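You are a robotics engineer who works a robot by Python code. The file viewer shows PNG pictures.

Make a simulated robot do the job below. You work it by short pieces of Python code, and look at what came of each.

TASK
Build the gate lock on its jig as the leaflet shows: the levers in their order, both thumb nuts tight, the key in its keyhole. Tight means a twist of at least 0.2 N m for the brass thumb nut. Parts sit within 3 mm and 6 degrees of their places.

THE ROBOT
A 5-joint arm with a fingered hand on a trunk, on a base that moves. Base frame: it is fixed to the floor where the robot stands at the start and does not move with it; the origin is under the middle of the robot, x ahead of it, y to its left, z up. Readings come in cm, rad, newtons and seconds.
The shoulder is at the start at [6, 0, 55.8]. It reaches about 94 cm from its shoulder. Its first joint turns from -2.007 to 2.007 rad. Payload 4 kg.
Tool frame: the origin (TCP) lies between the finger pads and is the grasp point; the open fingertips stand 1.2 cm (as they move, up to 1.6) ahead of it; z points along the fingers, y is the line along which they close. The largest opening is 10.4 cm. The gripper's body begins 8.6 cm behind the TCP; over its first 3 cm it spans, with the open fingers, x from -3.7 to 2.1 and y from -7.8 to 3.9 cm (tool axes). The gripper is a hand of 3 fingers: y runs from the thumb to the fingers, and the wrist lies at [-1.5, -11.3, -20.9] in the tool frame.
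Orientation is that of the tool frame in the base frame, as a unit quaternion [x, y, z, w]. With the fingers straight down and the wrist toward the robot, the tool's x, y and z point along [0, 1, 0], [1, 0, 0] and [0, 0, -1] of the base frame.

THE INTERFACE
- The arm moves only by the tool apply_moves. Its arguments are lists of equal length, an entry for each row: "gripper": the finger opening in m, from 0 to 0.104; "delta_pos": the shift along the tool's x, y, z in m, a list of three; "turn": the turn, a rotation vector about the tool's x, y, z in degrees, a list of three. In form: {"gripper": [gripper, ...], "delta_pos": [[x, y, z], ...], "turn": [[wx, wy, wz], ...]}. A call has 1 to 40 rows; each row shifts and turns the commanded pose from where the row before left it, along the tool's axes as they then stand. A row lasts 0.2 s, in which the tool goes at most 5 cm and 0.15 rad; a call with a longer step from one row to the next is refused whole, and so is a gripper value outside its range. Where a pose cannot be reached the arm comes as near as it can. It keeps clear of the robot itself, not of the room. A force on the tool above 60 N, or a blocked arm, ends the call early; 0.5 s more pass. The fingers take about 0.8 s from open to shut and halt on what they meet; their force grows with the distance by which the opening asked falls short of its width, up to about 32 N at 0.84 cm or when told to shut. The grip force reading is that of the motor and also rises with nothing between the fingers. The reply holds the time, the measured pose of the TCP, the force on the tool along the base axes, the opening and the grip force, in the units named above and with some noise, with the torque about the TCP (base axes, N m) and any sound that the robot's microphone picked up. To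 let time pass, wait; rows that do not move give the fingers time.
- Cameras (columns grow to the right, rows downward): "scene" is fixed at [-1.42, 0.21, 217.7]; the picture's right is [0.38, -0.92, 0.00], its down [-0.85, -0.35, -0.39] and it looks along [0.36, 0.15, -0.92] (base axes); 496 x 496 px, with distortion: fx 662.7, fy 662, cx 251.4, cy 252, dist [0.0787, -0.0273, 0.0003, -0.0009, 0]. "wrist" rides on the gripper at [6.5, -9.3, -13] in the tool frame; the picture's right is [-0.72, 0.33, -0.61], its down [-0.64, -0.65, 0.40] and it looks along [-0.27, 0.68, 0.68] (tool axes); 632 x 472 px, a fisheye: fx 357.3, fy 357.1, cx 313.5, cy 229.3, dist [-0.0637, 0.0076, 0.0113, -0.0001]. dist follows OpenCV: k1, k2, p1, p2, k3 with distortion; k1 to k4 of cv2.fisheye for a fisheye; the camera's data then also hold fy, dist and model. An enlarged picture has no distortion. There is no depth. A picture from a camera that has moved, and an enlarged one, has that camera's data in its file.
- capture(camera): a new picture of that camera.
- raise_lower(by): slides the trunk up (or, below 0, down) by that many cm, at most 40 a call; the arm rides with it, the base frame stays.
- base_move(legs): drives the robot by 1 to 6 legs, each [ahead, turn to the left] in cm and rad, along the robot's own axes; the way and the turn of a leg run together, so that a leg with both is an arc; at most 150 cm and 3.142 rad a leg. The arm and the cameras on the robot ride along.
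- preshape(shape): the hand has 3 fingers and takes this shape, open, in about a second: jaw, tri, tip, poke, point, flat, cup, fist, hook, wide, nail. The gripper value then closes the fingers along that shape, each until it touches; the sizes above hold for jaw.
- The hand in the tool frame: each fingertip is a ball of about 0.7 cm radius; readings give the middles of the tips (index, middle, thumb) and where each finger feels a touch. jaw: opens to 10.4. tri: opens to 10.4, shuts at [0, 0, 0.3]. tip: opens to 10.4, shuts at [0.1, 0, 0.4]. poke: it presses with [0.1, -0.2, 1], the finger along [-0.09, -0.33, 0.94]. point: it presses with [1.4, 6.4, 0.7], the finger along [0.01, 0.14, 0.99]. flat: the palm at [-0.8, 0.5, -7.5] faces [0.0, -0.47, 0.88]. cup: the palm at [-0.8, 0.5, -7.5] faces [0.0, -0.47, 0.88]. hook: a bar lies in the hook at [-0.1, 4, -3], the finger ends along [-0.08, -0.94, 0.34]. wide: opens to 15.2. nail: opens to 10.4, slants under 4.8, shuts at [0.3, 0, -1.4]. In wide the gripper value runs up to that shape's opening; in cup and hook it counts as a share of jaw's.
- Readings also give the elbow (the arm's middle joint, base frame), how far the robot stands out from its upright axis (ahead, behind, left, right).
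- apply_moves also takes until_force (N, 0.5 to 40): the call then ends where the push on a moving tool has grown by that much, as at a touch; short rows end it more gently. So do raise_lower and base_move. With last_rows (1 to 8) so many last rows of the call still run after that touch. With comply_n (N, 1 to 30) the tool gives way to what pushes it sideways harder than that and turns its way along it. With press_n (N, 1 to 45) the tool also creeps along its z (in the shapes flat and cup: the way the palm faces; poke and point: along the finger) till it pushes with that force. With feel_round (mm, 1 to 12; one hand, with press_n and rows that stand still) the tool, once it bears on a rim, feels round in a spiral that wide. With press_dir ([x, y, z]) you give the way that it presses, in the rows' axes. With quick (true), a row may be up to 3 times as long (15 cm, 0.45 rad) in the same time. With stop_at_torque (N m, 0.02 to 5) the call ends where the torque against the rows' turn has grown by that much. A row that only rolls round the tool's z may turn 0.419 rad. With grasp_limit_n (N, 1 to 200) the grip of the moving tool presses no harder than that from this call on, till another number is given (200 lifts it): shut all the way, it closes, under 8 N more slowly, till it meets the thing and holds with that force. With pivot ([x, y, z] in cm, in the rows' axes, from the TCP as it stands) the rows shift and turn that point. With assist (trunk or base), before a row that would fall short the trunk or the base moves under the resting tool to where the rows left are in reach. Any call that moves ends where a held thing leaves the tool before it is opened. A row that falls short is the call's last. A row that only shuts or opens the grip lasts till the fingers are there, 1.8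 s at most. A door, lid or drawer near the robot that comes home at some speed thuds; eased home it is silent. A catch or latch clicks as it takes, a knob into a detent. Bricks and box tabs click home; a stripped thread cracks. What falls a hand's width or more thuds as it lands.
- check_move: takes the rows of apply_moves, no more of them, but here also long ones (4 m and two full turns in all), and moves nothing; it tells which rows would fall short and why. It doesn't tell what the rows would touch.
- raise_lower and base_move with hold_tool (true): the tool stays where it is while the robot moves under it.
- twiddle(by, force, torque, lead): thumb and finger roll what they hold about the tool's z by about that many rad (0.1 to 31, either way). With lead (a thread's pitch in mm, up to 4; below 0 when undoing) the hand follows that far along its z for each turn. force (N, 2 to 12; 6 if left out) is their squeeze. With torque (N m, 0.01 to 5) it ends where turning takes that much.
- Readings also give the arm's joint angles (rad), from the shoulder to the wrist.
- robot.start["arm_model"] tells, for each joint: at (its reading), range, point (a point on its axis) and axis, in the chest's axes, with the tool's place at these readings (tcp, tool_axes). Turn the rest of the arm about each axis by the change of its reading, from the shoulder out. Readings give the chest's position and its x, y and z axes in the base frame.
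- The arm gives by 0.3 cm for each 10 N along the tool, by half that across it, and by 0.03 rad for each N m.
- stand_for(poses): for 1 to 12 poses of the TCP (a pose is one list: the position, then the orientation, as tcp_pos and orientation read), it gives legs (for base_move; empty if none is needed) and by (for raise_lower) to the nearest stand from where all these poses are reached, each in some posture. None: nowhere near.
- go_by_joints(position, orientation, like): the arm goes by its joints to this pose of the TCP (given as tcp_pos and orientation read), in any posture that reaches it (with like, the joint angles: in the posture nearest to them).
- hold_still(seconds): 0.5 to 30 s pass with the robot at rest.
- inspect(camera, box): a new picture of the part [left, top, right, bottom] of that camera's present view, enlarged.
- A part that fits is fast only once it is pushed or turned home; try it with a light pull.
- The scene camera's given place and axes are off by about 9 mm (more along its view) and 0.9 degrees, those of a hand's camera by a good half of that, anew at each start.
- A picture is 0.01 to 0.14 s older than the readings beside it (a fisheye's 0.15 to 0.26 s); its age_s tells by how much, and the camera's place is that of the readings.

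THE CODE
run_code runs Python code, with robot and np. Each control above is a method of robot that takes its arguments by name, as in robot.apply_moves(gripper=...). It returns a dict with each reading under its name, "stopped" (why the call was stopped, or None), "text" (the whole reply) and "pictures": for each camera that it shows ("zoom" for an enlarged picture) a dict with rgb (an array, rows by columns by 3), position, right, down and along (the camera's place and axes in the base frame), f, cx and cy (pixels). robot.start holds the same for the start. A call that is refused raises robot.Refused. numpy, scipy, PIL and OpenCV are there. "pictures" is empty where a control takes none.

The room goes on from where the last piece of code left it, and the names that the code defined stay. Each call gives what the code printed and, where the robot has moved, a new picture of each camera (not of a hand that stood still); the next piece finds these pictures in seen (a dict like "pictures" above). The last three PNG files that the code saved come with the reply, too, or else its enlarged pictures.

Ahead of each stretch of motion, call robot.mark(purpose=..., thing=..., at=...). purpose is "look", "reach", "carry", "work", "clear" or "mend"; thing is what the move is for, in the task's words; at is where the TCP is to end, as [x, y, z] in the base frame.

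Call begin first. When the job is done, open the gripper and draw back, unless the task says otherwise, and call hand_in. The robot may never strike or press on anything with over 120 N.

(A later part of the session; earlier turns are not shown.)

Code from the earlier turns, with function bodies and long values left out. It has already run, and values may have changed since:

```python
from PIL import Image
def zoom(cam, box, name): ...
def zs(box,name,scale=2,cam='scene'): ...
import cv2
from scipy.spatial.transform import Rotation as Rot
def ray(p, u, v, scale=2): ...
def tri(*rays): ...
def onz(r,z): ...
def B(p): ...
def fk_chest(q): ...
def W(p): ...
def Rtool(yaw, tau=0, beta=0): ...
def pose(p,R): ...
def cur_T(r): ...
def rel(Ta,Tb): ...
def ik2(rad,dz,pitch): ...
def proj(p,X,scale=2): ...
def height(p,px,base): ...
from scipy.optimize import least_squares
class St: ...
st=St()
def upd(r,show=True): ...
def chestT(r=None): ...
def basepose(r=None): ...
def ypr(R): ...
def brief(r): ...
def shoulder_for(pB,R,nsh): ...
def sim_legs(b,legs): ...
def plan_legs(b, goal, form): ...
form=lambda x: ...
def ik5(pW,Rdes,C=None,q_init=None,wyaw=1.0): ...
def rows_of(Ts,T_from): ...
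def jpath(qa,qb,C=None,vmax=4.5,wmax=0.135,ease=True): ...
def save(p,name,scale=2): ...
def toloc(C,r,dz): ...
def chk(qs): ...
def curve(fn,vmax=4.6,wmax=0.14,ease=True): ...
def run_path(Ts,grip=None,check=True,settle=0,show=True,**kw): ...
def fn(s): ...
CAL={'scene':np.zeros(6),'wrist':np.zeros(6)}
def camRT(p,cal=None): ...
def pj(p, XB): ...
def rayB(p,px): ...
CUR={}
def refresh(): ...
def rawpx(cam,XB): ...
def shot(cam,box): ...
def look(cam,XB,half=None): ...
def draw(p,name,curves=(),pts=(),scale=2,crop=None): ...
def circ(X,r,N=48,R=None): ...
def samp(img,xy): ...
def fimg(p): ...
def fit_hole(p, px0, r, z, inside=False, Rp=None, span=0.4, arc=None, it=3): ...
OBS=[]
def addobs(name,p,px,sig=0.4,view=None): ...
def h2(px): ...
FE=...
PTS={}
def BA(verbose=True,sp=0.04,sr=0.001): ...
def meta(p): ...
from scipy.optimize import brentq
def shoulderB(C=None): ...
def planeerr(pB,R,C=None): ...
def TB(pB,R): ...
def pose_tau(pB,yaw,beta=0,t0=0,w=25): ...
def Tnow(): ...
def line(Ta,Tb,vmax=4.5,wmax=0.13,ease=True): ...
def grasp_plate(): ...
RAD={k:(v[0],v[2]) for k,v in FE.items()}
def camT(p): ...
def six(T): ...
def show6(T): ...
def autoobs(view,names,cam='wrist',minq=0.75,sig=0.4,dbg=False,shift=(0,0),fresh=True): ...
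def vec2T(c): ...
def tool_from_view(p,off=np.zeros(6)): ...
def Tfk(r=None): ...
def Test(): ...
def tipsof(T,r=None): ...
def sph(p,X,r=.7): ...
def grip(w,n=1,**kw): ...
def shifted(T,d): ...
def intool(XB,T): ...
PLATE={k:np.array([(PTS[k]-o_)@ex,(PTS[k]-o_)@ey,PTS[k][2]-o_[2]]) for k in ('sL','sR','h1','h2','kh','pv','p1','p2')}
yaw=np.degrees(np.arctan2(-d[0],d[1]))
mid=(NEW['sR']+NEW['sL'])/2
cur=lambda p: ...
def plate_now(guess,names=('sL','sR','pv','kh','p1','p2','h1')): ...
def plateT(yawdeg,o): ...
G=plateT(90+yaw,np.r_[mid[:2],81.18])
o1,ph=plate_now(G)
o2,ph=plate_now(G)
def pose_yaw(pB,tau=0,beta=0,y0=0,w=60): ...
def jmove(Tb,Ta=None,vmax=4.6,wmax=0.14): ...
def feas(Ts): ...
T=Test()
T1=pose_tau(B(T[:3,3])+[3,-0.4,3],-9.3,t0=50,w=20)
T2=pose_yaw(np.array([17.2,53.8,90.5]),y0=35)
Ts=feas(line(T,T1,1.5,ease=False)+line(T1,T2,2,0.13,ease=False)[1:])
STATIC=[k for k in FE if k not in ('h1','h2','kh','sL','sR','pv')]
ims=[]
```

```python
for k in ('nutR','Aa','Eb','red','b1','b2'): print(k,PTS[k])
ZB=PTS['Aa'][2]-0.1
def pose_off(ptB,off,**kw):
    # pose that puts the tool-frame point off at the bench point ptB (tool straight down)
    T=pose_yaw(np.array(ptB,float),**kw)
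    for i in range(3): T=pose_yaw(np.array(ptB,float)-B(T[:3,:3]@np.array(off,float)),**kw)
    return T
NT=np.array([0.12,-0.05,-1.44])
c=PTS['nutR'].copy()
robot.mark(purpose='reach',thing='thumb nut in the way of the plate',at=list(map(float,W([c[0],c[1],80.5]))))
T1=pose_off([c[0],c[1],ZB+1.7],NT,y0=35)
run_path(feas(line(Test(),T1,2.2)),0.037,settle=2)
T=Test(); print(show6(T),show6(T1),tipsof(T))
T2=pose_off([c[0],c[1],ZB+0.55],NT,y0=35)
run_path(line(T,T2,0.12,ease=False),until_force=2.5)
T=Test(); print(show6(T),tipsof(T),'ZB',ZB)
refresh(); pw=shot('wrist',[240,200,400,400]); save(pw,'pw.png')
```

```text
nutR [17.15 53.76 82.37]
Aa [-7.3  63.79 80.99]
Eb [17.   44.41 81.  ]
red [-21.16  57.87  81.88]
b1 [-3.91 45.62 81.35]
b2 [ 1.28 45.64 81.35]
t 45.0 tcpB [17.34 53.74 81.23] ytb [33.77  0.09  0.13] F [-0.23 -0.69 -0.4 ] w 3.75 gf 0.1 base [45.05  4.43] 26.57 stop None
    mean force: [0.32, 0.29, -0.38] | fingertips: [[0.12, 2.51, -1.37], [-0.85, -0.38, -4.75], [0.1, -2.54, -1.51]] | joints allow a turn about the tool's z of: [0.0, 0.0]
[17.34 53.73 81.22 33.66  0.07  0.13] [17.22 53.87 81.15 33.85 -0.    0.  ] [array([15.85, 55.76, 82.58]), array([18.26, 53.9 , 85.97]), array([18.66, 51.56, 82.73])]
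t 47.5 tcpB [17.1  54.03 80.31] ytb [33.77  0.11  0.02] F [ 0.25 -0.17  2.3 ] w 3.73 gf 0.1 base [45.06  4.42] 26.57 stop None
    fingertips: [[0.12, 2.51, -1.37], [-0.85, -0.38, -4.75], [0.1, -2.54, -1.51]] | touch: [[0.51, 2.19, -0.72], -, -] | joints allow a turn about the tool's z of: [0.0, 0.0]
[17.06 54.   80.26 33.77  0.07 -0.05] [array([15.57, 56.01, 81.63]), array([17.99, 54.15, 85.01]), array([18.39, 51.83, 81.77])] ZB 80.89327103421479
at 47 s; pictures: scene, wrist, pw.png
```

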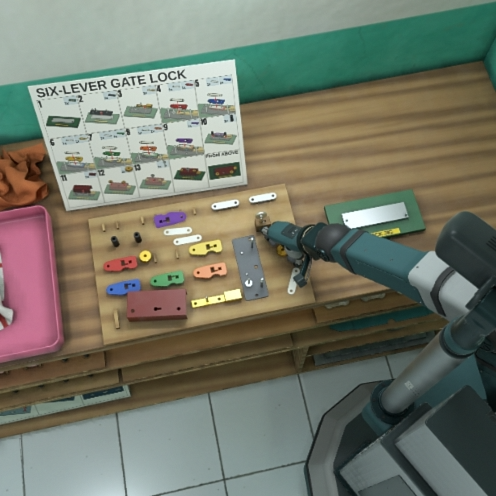

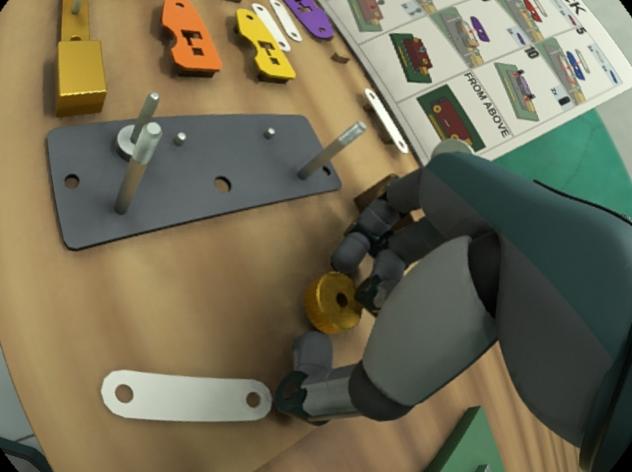

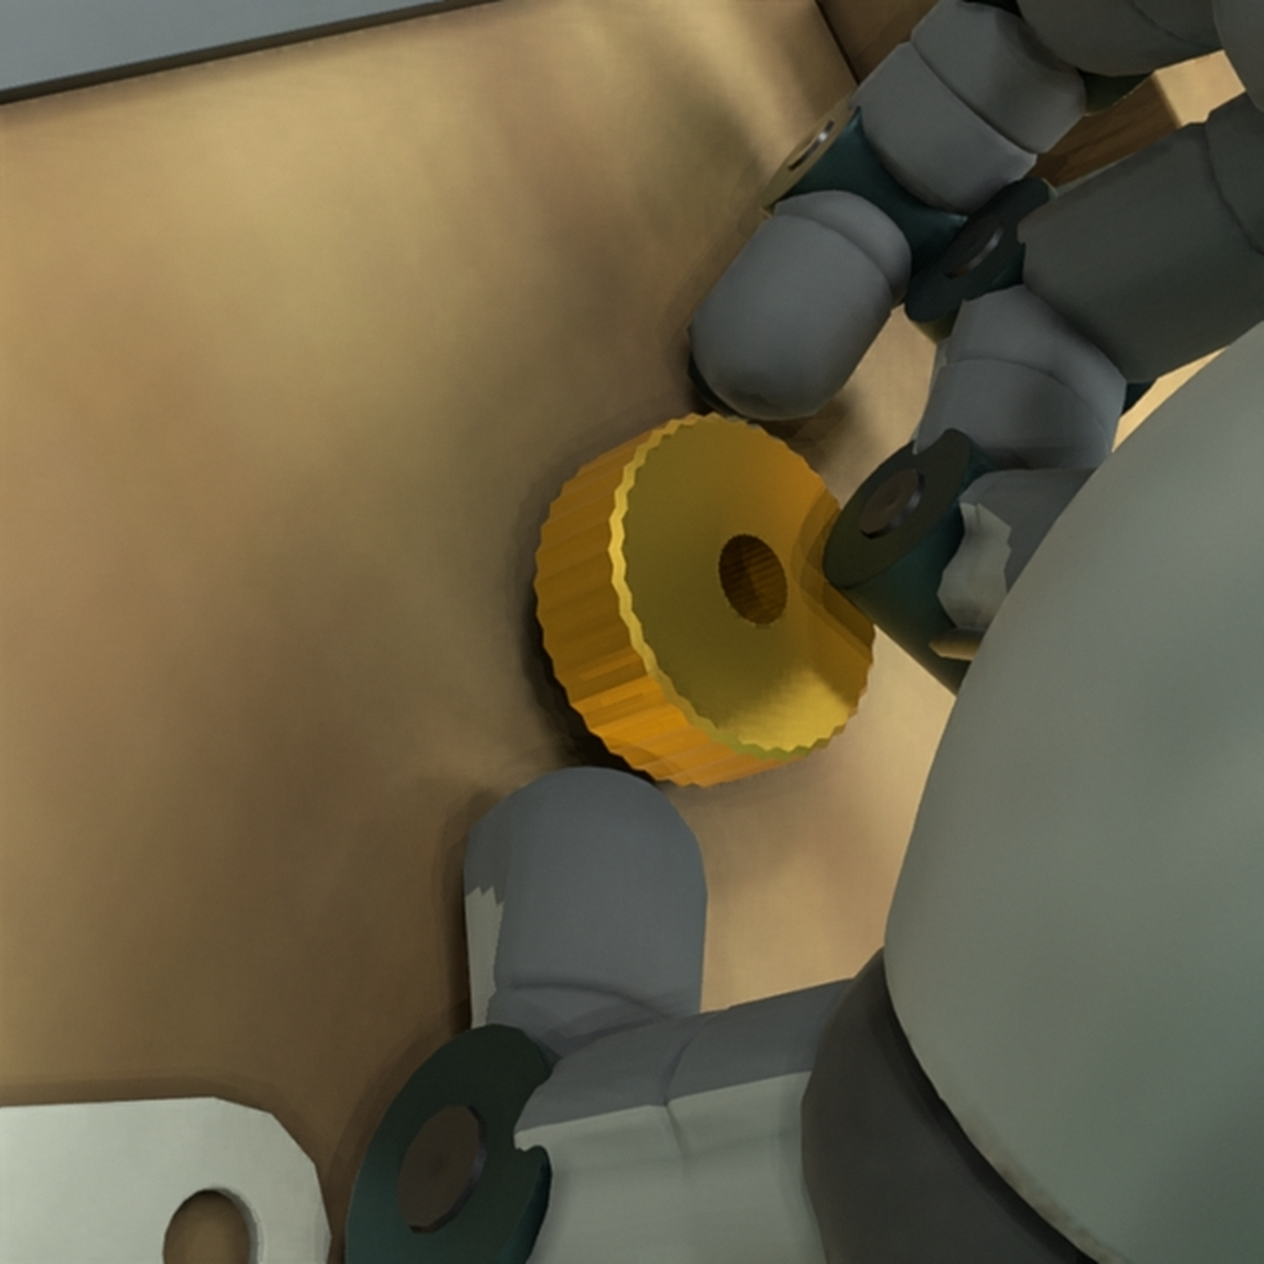

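```python
def measure(names,cam='wrist',minq=0.72,fresh=True,P=None,off=None,shift=(0,0)):
    # hole centres of known points in the present view -> list of (name, picture meta, pixel)
    global OBS,PTS
    keep=OBS; OBS=[]; keepP=PTS
    if P is not None: PTS=P
    try:
        autoobs('tmp',names,cam,minq,fresh=fresh,shift=np.array(shift)); out=[(o[0],o[1],o[2]) for o in OBS]
    finally: OBS=keep; PTS=keepP
    return out
def pnp(ms,sp=0.1,sr=0.002,sig=0.5):
    def f(x):
        e=[]
        for k,p,px in ms:
            R,o=camRT(p,CAL['wrist']+x); d=(W(PTS[k])-o)@R; e.append((d[:2]/d[2]*p['f']+[p['cx'],p['cy']]-px)/sig)
        return np.r_[np.ravel(e),x/np.r_[[sp]*3,[sr]*3]]
    s=least_squares(f,np.zeros(6),loss='soft_l1',f_scale=2.0,x_scale=[.1]*3+[.002]*3)
    return s.x,(s.fun[:-6]*sig).reshape(-1,2)
upd(robot.hold_still(seconds=0.5))
ms=measure(STATIC); off,e=pnp(ms); print([m[0] for m in ms],off,np.abs(e).max())
Tv=tool_from_view(CUR['wrist'],off); print('vision',show6(Tv),'cam',show6(tool_from_view(CUR['wrist'])),'fk',show6(Tfk()),'tcp',show6(Tnow()))
print('nut in tool',intool(PTS['nutR'],Tv))
draw(CUR['scene'],'x.png',scale=1);
```

```text
t 48.0 tcpB [17.11 54.02 80.31] ytb [33.77  0.11  0.02] F [0.62 0.55 2.3 ] w 3.77 gf 0.0 base [45.05  4.43] 26.56 stop None
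    mean force: [0.84, 0.0, 1.57] | fingertips: [[0.12, 2.51, -1.37], [-0.85, -0.38, -4.75], [0.1, -2.54, -1.51]] | touch: [[0.45, 2.2, -0.71], -, -]
['yellow', 'Ab', 'Bb', 'Ca', 'Cb', 'Eb', 'nutR'] [ 0.04  0.08 -0.06 -0.    0.    0.  ] 0.3468617668703473
vision [17.07 53.91 80.24 33.85  0.08 -0.06] cam [16.96 53.95 80.21 33.91  0.12 -0.06] fk [17.17 53.95 80.18 33.77  0.07  0.07] tcp [17.11 54.02 80.31 33.77  0.11  0.02]
nut in tool [ 0.02 -0.17 -2.13]
at 48 s; pictures: scene, wrist, x.png
```

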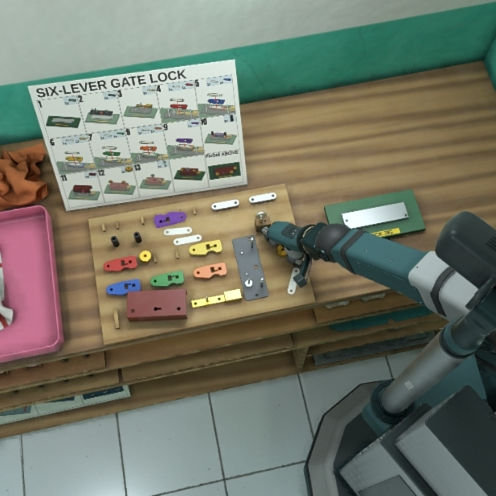

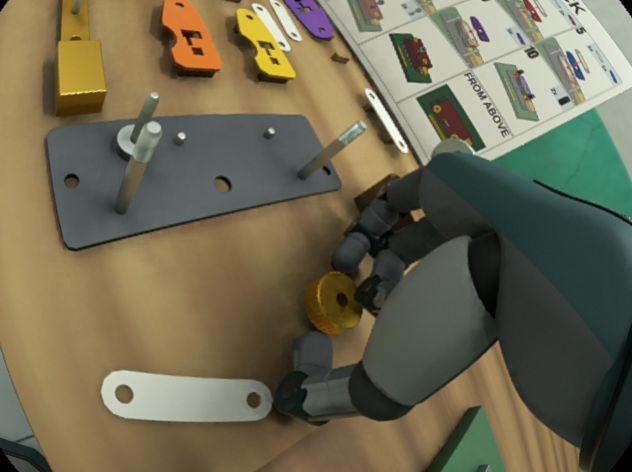

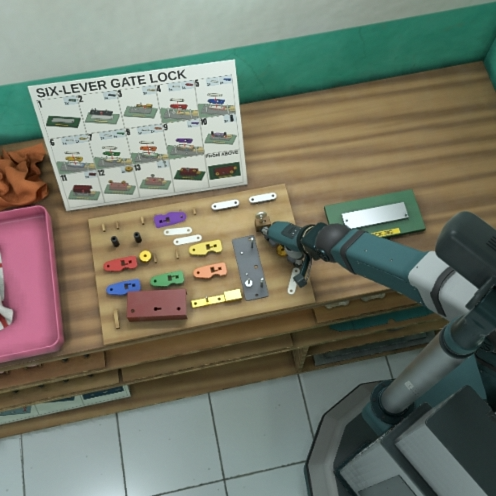

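```python
grip(0.012,2,grasp_limit_n=8)
assert st.r['stopped'] is None and st.r['grip_width']>2
T=Test(); z0=T[2,3]; c0=B(T[:3,3])
tgt=np.array([26.0,52.0,z0+0.1])
robot.mark(purpose='carry',thing='thumb nut in the way of the plate',at=list(map(float,W(tgt))))
def arcpath(a,b,h,y0=20,vmax=2.5,**kw):
    def fn(s):
        e=3*s*s-2*s**3; p=a+(b-a)*e; p[2]+=h*np.sin(np.pi*s); return pose_yaw(p,y0=y0,**kw)
    return curve(fn,vmax)
Ts=arcpath(c0,tgt,1.5,y0=30); Ts[0]=T
run_path(Ts)
assert st.r['stopped'] is None
T=Test(); run_path(line(T,shifted(T,[0,0,-1.0]),0.12,ease=False),until_force=2)
print(show6(Test()))
refresh(); pw=shot('wrist',[240,200,400,400]); save(pw,'pw.png',1)
```

```text
t 49.3 tcpB [17.11 54.02 80.26] ytb [33.77  0.11  0.02] F [ 0.75 -0.15  0.9 ] w 2.07 gf 4.3 base [45.05  4.43] 26.57 stop None
    mean force: [0.05, 0.16, 0.58] | fingertips: [[0.34, 1.74, -1.47], [-0.97, -0.26, -5.39], [0.21, -1.97, -1.49]] | touch: [[0.22, 1.21, -1.5], -, [0.11, -1.27, -1.42]] | joints allow a turn about the tool's z of: [0.0, 0.0]
t 51.1 tcpB [26.15 52.04 80.15] ytb [27.07 -0.39  0.14] F [-0.07  0.78 -0.5 ] w 2.13 gf 3.8 base [45.05  4.43] 26.57 stop None
    fingertips: [[0.19, 1.83, -1.43], [-0.89, -0.28, -5.64], [0.14, -1.87, -1.5]] | touch: [[0.14, 1.31, -1.42], -, [0.07, -1.26, -1.5]] | joints allow a turn about the tool's z of: [0.0, 0.0]
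t 53.2 tcpB [26.13 52.15 79.15] ytb [27.07 -0.25  0.05] F [ 0.22 -0.39  1.1 ] w 2.14 gf 3.0 base [45.04  4.44] 26.57 stop None
    fingertips: [[0.19, 1.83, -1.43], [-0.89, -0.28, -5.64], [0.14, -1.87, -1.5]] | touch: [[0.21, 1.35, -1.24], -, [0.09, -1.29, -1.56]] | joints allow a turn about the tool's z of: [0.0, 0.0]
[26.07 52.14 79.26 27.08 -0.24  0.08]
at 53 s; pictures: scene, wrist, pw.png
```

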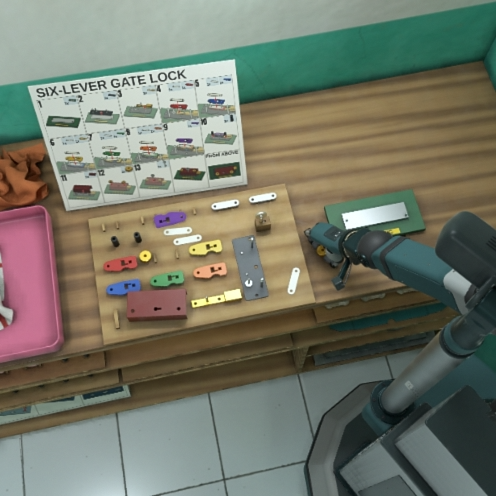

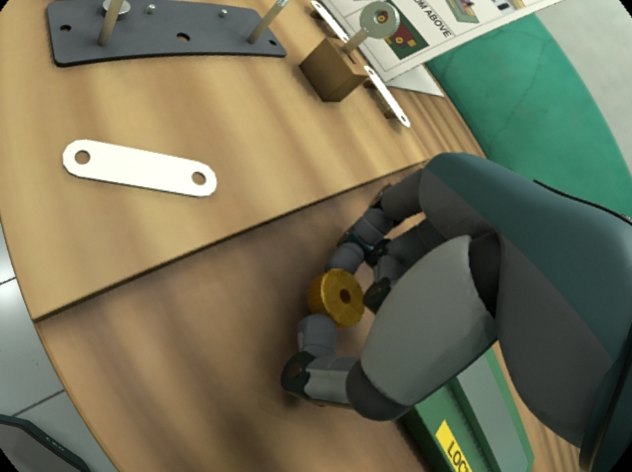

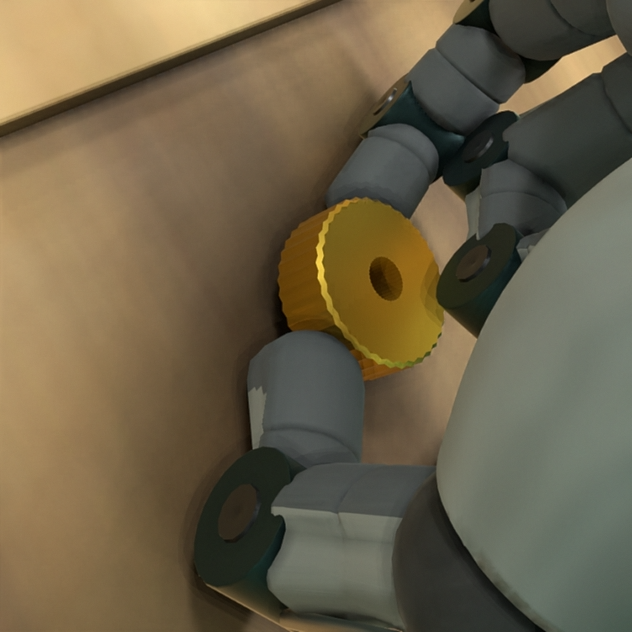

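```python
robot.mark(purpose='clear',thing='thumb nut in the way of the plate',at=list(map(float,W([24,53,87]))))
grip(0.037,1,grasp_limit_n=200)
T=Test(); c0=B(T[:3,3]); T1=pose_yaw(c0+[0,0,2.5],y0=27); T2=pose_yaw(np.array([21.5,53.5,88.5]),y0=27)
run_path(feas(line(T,T1,1.3,ease=False)+line(T1,T2,3,ease=False)[1:]),settle=2)
refresh()
ph=shot('scene',[222,218,312,308]); save(ph,'ph.png')
pw=shot('wrist',[40,80,340,380]); save(pw,'pw.png')
```

```text
t 54.4 tcpB [26.12 52.14 79.16] ytb [27.07 -0.36  0.03] F [ 1.04 -1.32  3.3 ] w 3.87 gf 0.0 base [45.06  4.41] 26.57 stop None
    mean force: [-0.24, -0.16, 1.39] | fingertips: [[0.05, 2.58, -1.48], [-0.86, -0.38, -4.81], [0.09, -2.71, -1.48]] | touch: [[0.47, 2.28, -0.73], -, -] | joints allow a turn about the tool's z of: [0.0, 0.0]
t 56.1 tcpB [21.38 53.3  88.58] ytb [30.16  0.09  0.14] F [0.31 0.63 0.4 ] w 3.71 gf 0.0 base [45.05  4.43] 26.57 stop None
    mean force: [-0.07, -0.05, 0.28] | fingertips: [[0.13, 2.6, -1.34], [-0.82, -0.32, -4.8], [0.06, -2.51, -1.47]] | joints allow a turn about the tool's z of: [0.0, 0.0]
at 56 s; pictures: scene, wrist, ph.png, pw.png
```

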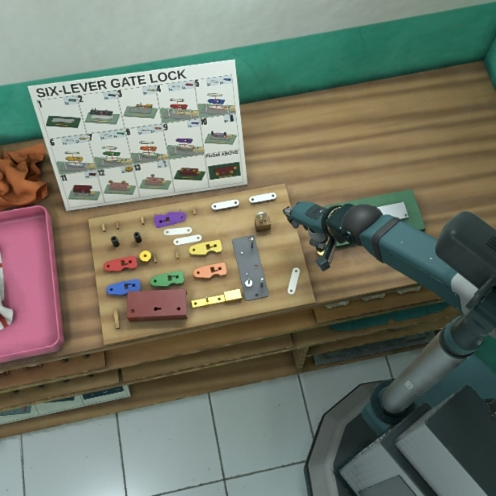

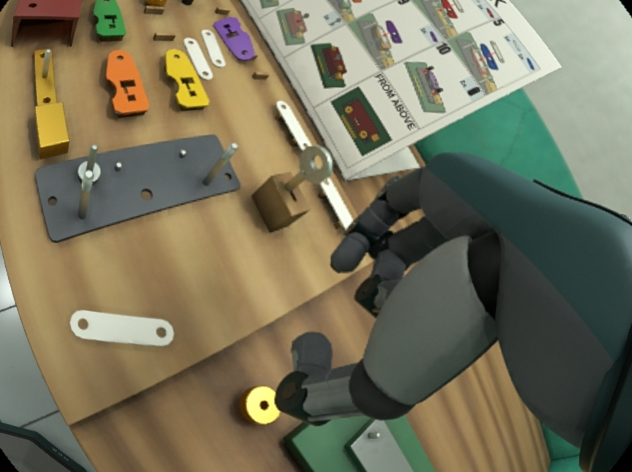

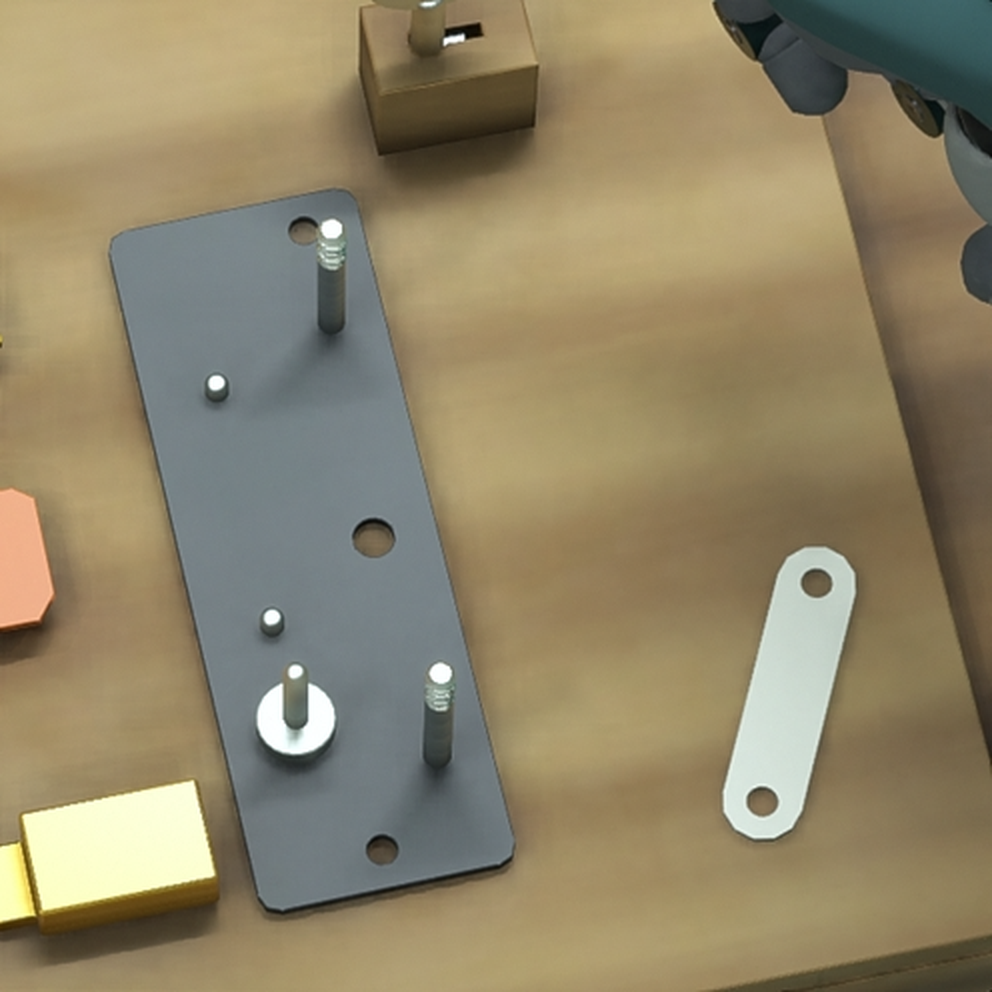

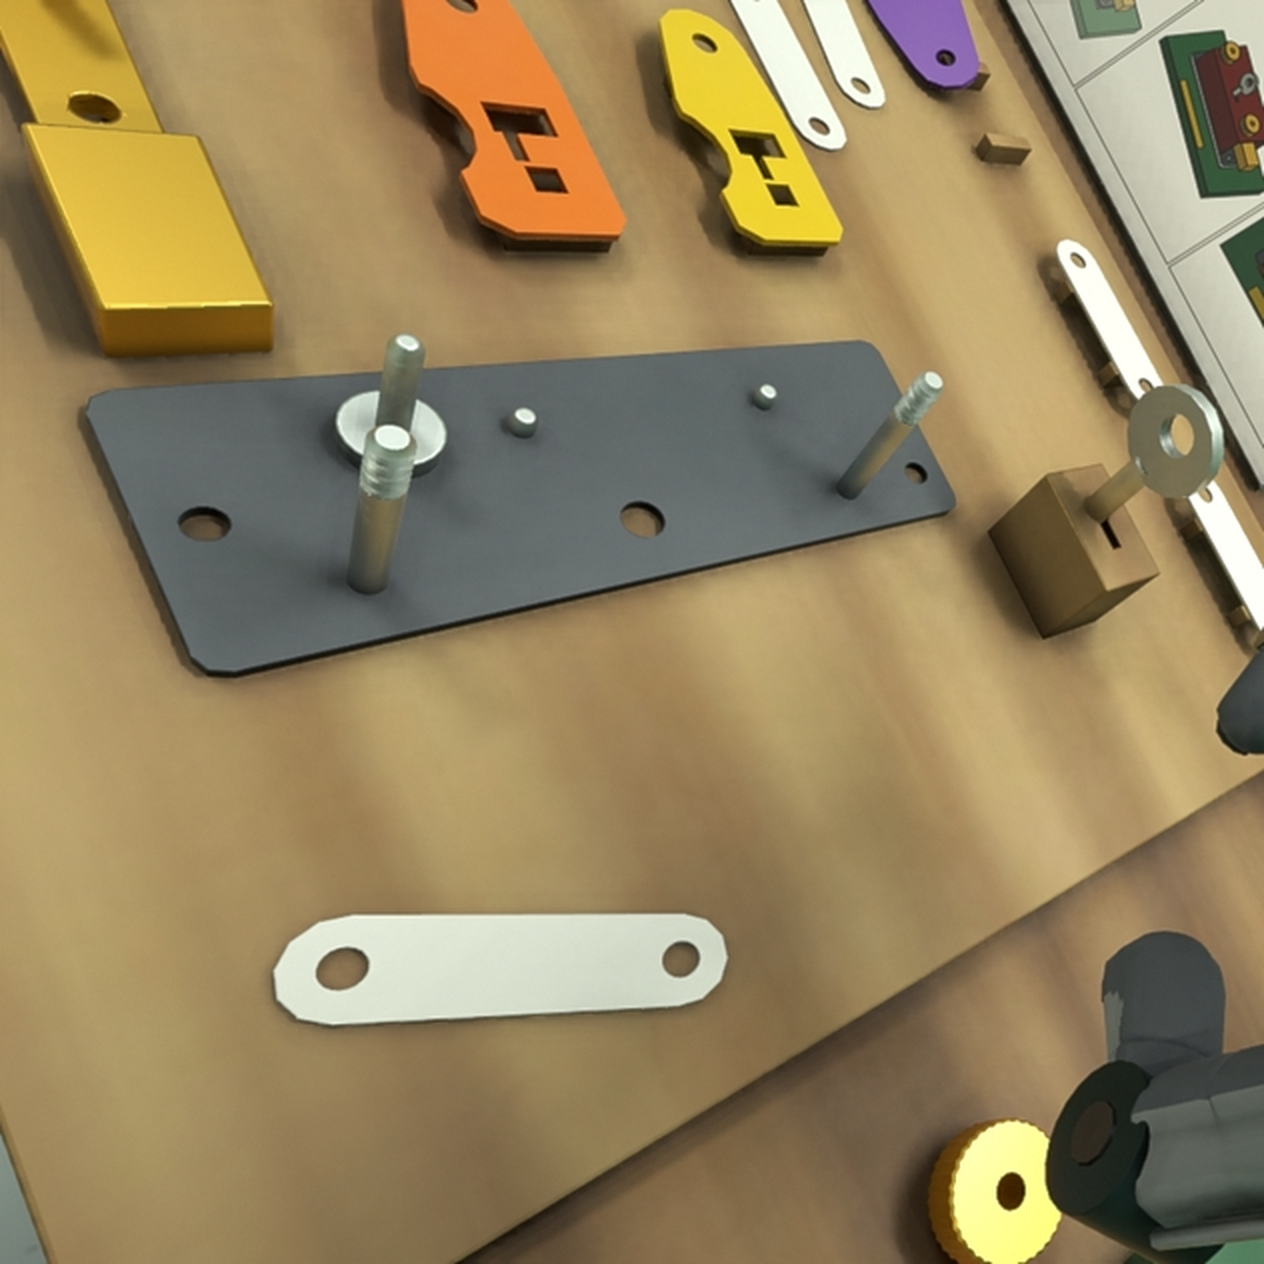

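```python
for k in ('sL','sR','h1','h2','kh','pv','p1','p2'): pass
ex=PTS['sR']-PTS['sL']; ex[2]=0; ex/=np.linalg.norm(ex); ey=np.array([-ex[1],ex[0],0]); o_=(PTS['sL']+PTS['sR'])/2; o_[2]=PTS['h1'][2]; ZP=o_[2]
PLATE={k:np.array([(PTS[k]-o_)@ex,(PTS[k]-o_)@ey,PTS[k][2]-o_[2]]) for k in ('sL','sR','h1','h2','kh','pv','p1','p2')}
def rigid2d(M,X):
    ks=[k for k in X if k in M]; A=np.array([M[k][:2] for k in ks]); Bm=np.array([X[k][:2] for k in ks]); a0,b0=A.mean(0),Bm.mean(0)
    H=(A-a0).T@(Bm-b0); th=np.arctan2(H[0,1]-H[1,0],H[0,0]+H[1,1]); R=np.array([[np.cos(th),-np.sin(th)],[np.sin(th),np.cos(th)]])
    t=b0-R@a0; return np.degrees(th),t,np.abs(A@R.T+t-Bm).max()
def plate_from(p,px):
    X={}
    for k,x in px.items():
        f=fit_hole(p,h2(x),RAD[k][0],ZP+PLATE[k][2],RAD[k][1])
        if f is not None and f[3]>.6: X[k]=onz(rayB(p,f[0]),ZP+PLATE[k][2])
    return rigid2d(PLATE,X)
th,t,e=plate_from(ph,{'sL':(441,672),'sR':(331,228),'kh':(373,537),'h1':(381,849),'pv':(295,671),'p1':(272,617),'p2':(216,383)}); print(th,t,e,ZP,ZB)
def R2(th): th=np.radians(th); return np.array([[np.cos(th),-np.sin(th)],[np.sin(th),np.cos(th)]])
for nm,x in (('left',(178,550)),('left',(120,297)),('left',(245,840)),('right',(433,520)),('right',(372,258)),('right',(502,800)),('far',(230,208)),('near',(390,885))):
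    print(nm,R2(th).T@(onz(rayB(ph,h2(x)),ZP)[:2]-t))
OB={'bolt':[onz(rayB(ph,h2(x)),z)[:2] for x,z in (((218,897),ZB),((197,783),ZB+1.5))],'key':[onz(rayB(ph,h2(x)),ZB)[:2] for x in ((379,154),(535,127))]}
print(OB)
f=fit_hole(ph,h2((816,582)),.3,ZB+.1); PTS['Ea']=onz(rayB(ph,f[0]),ZB+.1); RAD['Ea']=(.3,0); print(PTS['Ea'],PTS['Eb'])
print('board edge',onz(rayB(ph,h2((900,420))),ZB),onz(rayB(ph,h2((800,968))),ZB))
```

```text
90.97819171637026 [10.8  51.41] 0.011170946142726734 81.13742975760444 80.89327103421479
left [0.59 4.09]
left [6.26 4.08]
left [-5.71  4.09]
right [ 0.11 -1.05]
right [ 5.99 -1.13]
right [-6.01 -1.05]
far [7.72 1.47]
near [-7.25  1.51]
{'bolt': [array([ 6.07, 44.65]), array([ 6.04, 46.54])], 'key': [array([12.47, 59.79]), array([15.74, 59.74])]}
[19.12 48.72 80.99] [17.   44.41 81.  ]
board edge [21.6  51.86 80.89] [16.98 40.91 80.89]
at 56 s; pictures: none, as the robot has not moved
```

```python
PC=np.array([0.23,1.5]); COM=np.array([0.0,1.42])
outl=np.array([[-7.25,-0.7],[-6.9,-1.08],[7.35,-1.08],[7.72,-0.7],[7.72,3.7],[7.35,4.09],[-6.9,4.09],[-7.25,3.7]])
def tow(th,t,path,rho):
    th=float(th); c=t+R2(th)@COM; s=PLATE['sR'][:2]-COM; out=[]
    for a,b in zip(path,path[1:]):
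        for i in range(10):
            d=(b-a)/10; r=R2(th)@s; rp=np.array([-r[1],r[0]])
            f=np.linalg.solve(np.eye(2)+np.outer(rp,rp)/rho**2,d); c=c+f; th+=np.degrees(rp@f/rho**2)
        out.append((th,c-R2(th)@COM))
    return out
def clear(th,t):
    def dist(q):
        l=R2(th).T@(np.array(q)-t)-PC; d=np.abs(l)-[7.48-.5,2.58-.5]; return np.linalg.norm(np.maximum(d,0))+min(d.max(),0)-.5
    bolt=min(dist([6.1,y]) for y in np.linspace(44.5,46.8,6)); key=min(dist([x,59.75]) for x in np.linspace(12.45,15.75,8))
    shim=min(dist(PTS['Eb'][:2]+(PTS['Ea']-PTS['Eb'])[:2]*s) for s in np.linspace(0,1,6))-.85
    lev=min(dist([4.1,y]) for y in np.linspace(50.3,60,12))
    return np.array([bolt,key,shim,lev])
s0=t+R2(th)@PLATE['sR'][:2]; print(s0)
def bez(P,N=16):
    s=np.linspace(0,1,N+1)[:,None]; return (1-s)**3*P[0]+3*s*(1-s)**2*P[1]+3*s*s*(1-s)*P[2]+s**3*P[3]
for P in ([s0,s0+[3,0],s0+[6.5,-1],s0+[7.5,-3]],[s0,s0+[3,0.3],s0+[7,-0.3],s0+[8,-2.5]],[s0,s0+[3,0],s0+[7,-0.5],s0+[8.5,-2]],[s0,s0+[2,0.5],s0+[6,0.5],s0+[7.5,-2.3]]):
    for rho in (4.3,5.5,7):
        o=tow(th,t,bez(np.array(P)),rho); cl=np.array([clear(*x) for x in o]); c=o[-1][1]+R2(o[-1][0])@PC
        print(rho,round(o[-1][0],1),c,'min',cl.min(0),'end',cl[-1],'alpha',round(ypr(pose_yaw(np.r_[c,80],y0=40)[:3,:3])[0],1))
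    print()
```

```text
[10.72 56.21]
4.3 38.8 [13.71 51.5 ] min [ 0.13 -0.03  2.13  2.76] end [1.4  2.57 2.13 2.76] alpha 38.1
5.5 48.9 [14.08 50.75] min [0.74 0.24 1.7  2.91] end [1.32 2.23 1.7  4.64] alpha 38.3
7 59.1 [14.58 50.06] min [0.88 0.48 1.14 2.99] end [2.62 2.21 1.14 6.54] alpha 38.3

4.3 38.1 [14.19 52.06] min [ 0.32 -0.43  2.24  2.84] end [2.13 2.51 2.24 2.94] alpha 37.4
5.5 48.1 [14.54 51.31] min [ 0.75 -0.19  1.7   2.92] end [1.84 2.17 1.7  4.57] alpha 37.5
7 58.3 [15.04 50.61] min [0.89 0.07 1.03 3.  ] end [3.   1.92 1.03 6.56] alpha 37.6

4.3 39.6 [14.74 52.44] min [ 0.26 -0.3   2.23  2.83] end [2.77 2.4  2.23 3.5 ] alpha 36.7
5.5 48.7 [15.07 51.76] min [ 0.74 -0.09  1.61  2.91] end [2.51 2.18 1.61 4.88] alpha 36.8
7 58.4 [15.54 51.1 ] min [0.88 0.15 0.86 2.99] end [3.51 1.83 0.86 6.74] alpha 36.9

4.3 40.4 [13.76 52.08] min [ 0.4  -0.54  2.6   2.71] end [1.78 1.97 2.6  2.71] alpha 37.7
5.5 50.1 [14.13 51.36] min [ 0.76 -0.35  2.08  2.84] end [1.54 1.62 2.08 4.45] alpha 37.8
7 60.0 [14.64 50.7 ] min [ 0.86 -0.17  1.44  2.89] end [2.75 1.55 1.44 6.35] alpha 37.8
at 56 s; pictures: none, as the robot has not moved
```

```python
BET=-12
print('z axis',B(Rtool(40,0,BET)[:,2]))
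robot.mark(purpose='reach',thing='lock plate',at=list(map(float,W([s0[0],s0[1],85.1]))))
upd(robot.preshape(shape='jaw'))
VT=np.array([-0.25,0.3,0.35])
T=Test(); Ta=pose_off([16.5,53.5,89.0],VT,y0=38,beta=BET*.5); Tb=pose_off([s0[0]+0.35,s0[1]-0.45,87.6],VT,y0=38,beta=BET)
Ts=feas(line(T,Ta,2,ease=False)+line(Ta,Tb,1.8,ease=False)[1:])
g=np.r_[[0.02]*(len(Ts)-1+2)]
grip(0.02,1)
run_path(Ts,g,settle=2)
refresh(); tb=tipsof(Test()); print(tb)
ph=look('scene',np.r_[s0,86],45); pw=shot('wrist',[200,130,460,390]); draw(ph,'ph.png',[sph(ph,t) for t in tb]); save(pw,'pw.png')
```

```text
z axis [-0.13  0.16 -0.98]
t 57.0 tcpB [21.37 53.34 88.56] ytb [30.16  0.09  0.14] F [-0.03  0.14  0.1 ] w 9.11 gf 0.1 base [45.05  4.43] 26.57 stop None
    fingertips: [[0.48, 5.59, 0.31], [-1.09, 5.15, 0.38], [0.0, -5.64, 0.23]]
t 59.5 tcpB [21.37 53.34 88.56] ytb [30.16  0.09  0.14] F [0.09 0.3  0.8 ] w 1.68 gf 0.0 base [45.05  4.43] 26.57 stop None
    mean force: [0.01, 0.03, 0.09] | fingertips: [[0.57, 1.51, 0.34], [-1.16, 1.63, 0.42], [0.07, -1.54, 0.27]] | joints allow a turn about the tool's z of: [0.0, 0.0]
t 61.3 tcpB [11.21 55.2  87.79] ytb [ 37.89  -0.21 -12.11] F [-0.22  0.03  0.7 ] w 1.76 gf 0.0 base [45.05  4.43] 26.57 stop None
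    mean force: [0.29, 0.02, -0.34] | fingertips: [[0.62, 1.71, 0.43], [-1.15, 1.74, 0.31], [-0.02, -1.85, 0.29]] | joints allow a turn about the tool's z of: [0.0, 0.0]
[array([ 9.63, 56.32, 87.74]), array([11.02, 57.41, 87.87]), array([12.28, 53.94, 87.14])]
at 61 s; pictures: scene, wrist, ph.png, pw.png
```

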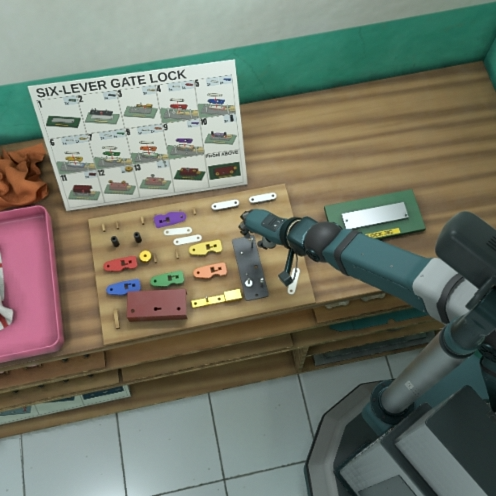

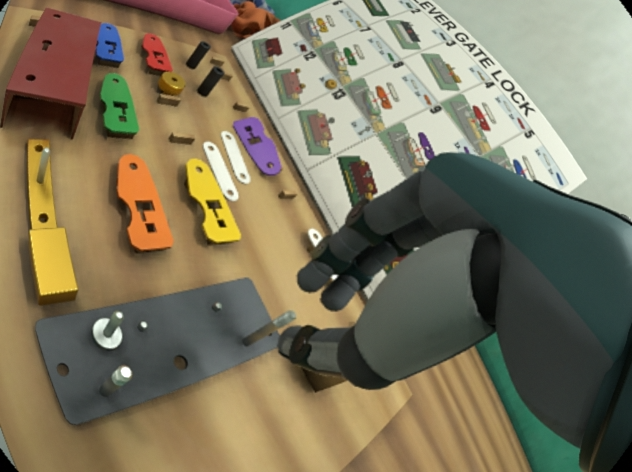

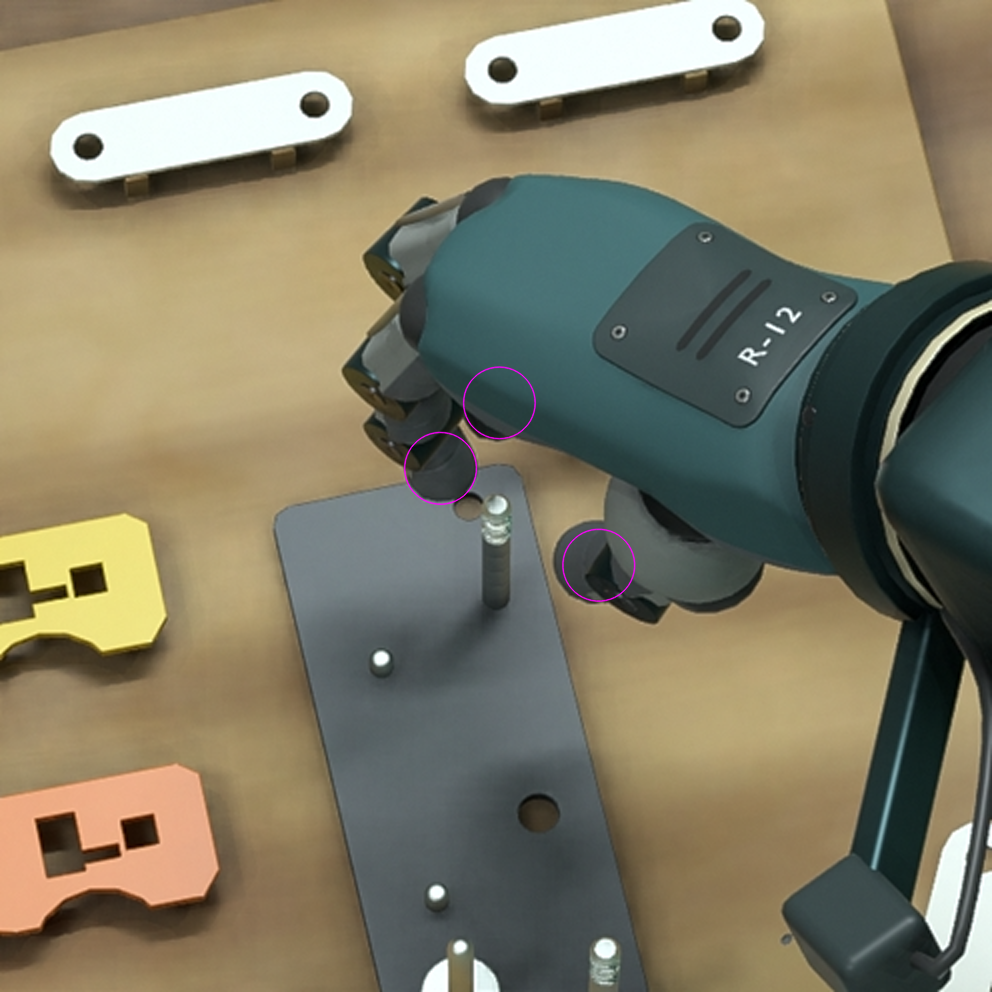

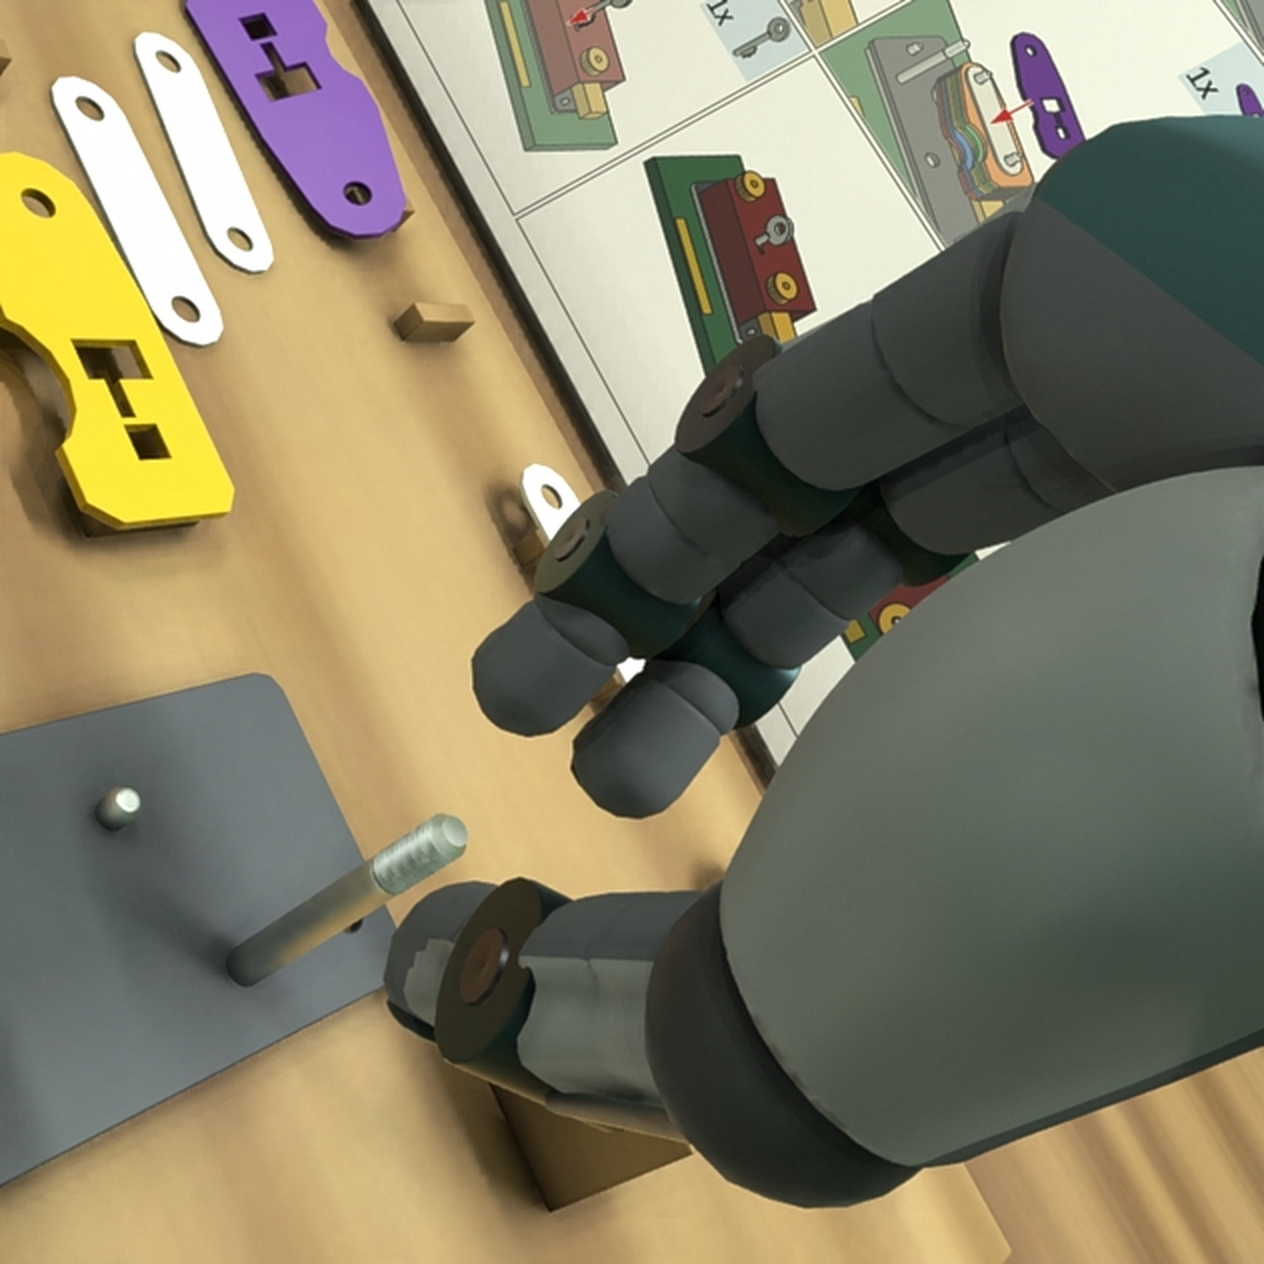

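```python
tips=np.array(st.r['fingertips']); VT=(tips[0]+tips[1])/2+[0,-0.5,0.0]
path=bez(np.array([s0,s0+[3,-0.35],s0+[6.3,-1.3],s0+[7.5,-3]]),14)
for rho in (4.3,5.5,7):
    o=tow(th,t,path,rho); print(rho,o[-1][0],np.array([clear(*x) for x in o]).min(0))
T=Test(); ZT=85.0
Ta=pose_off([s0[0]-0.3,s0[1]+0.3,86.8],VT,y0=38,beta=BET); Tb=pose_off([s0[0]-0.3,s0[1]+0.3,ZT],VT,y0=38,beta=BET)
run_path(feas(line(T,Ta,0.7,ease=False)+line(Ta,Tb,0.7,ease=False)[1:]),until_force=3)
assert st.r['stopped'] is None
robot.mark(purpose='work',thing='lock plate',at=list(map(float,W([*path[-1],ZT]))))
Ts=[Tb]+[pose_off([x,y,ZT],VT,y0=38,beta=BET) for x,y in path]
run_path(Ts,settle=1,until_force=4)
refresh(); ph=shot('scene',[225,220,315,310]); save(ph,'ph.png'); pw=shot('wrist',[40,140,360,460]); save(pw,'pw.png')
```

```text
4.3 39.75684196110472 [0.02 0.22 2.09 2.84]
5.5 49.506430106672035 [0.71 0.49 1.67 2.94]
7 59.476111065731075 [0.89 0.72 1.12 3.03]
t 62.9 tcpB [10.93 55.32 85.21] ytb [ 37.98   0.01 -12.08] F [-0.69  0.59  0.2 ] w 1.76 gf 0.0 base [45.05  4.43] 26.57 stop None
    fingertips: [[0.62, 1.71, 0.43], [-1.15, 1.74, 0.31], [-0.02, -1.85, 0.29]] | joints allow a turn about the tool's z of: [0.0, 0.0]
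t 67.0 tcpB [18.67 52.11 85.05] ytb [ 33.77  -0.13 -12.07] F [ 0.5   0.38 -0.9 ] w 2.05 gf 0.0 base [45.05  4.43] 26.56 stop None
    fingertips: [[0.62, 1.71, 0.43], [-1.03, 1.61, 0.4], [-0.02, -1.85, 0.29]] | touch: [[0.17, 1.51, 0.33], [-0.47, 1.48, 0.29], -] | joints allow a turn about the tool's z of: [0.0, 0.0]
at 67 s; pictures: scene, wrist, ph.png, pw.png
```

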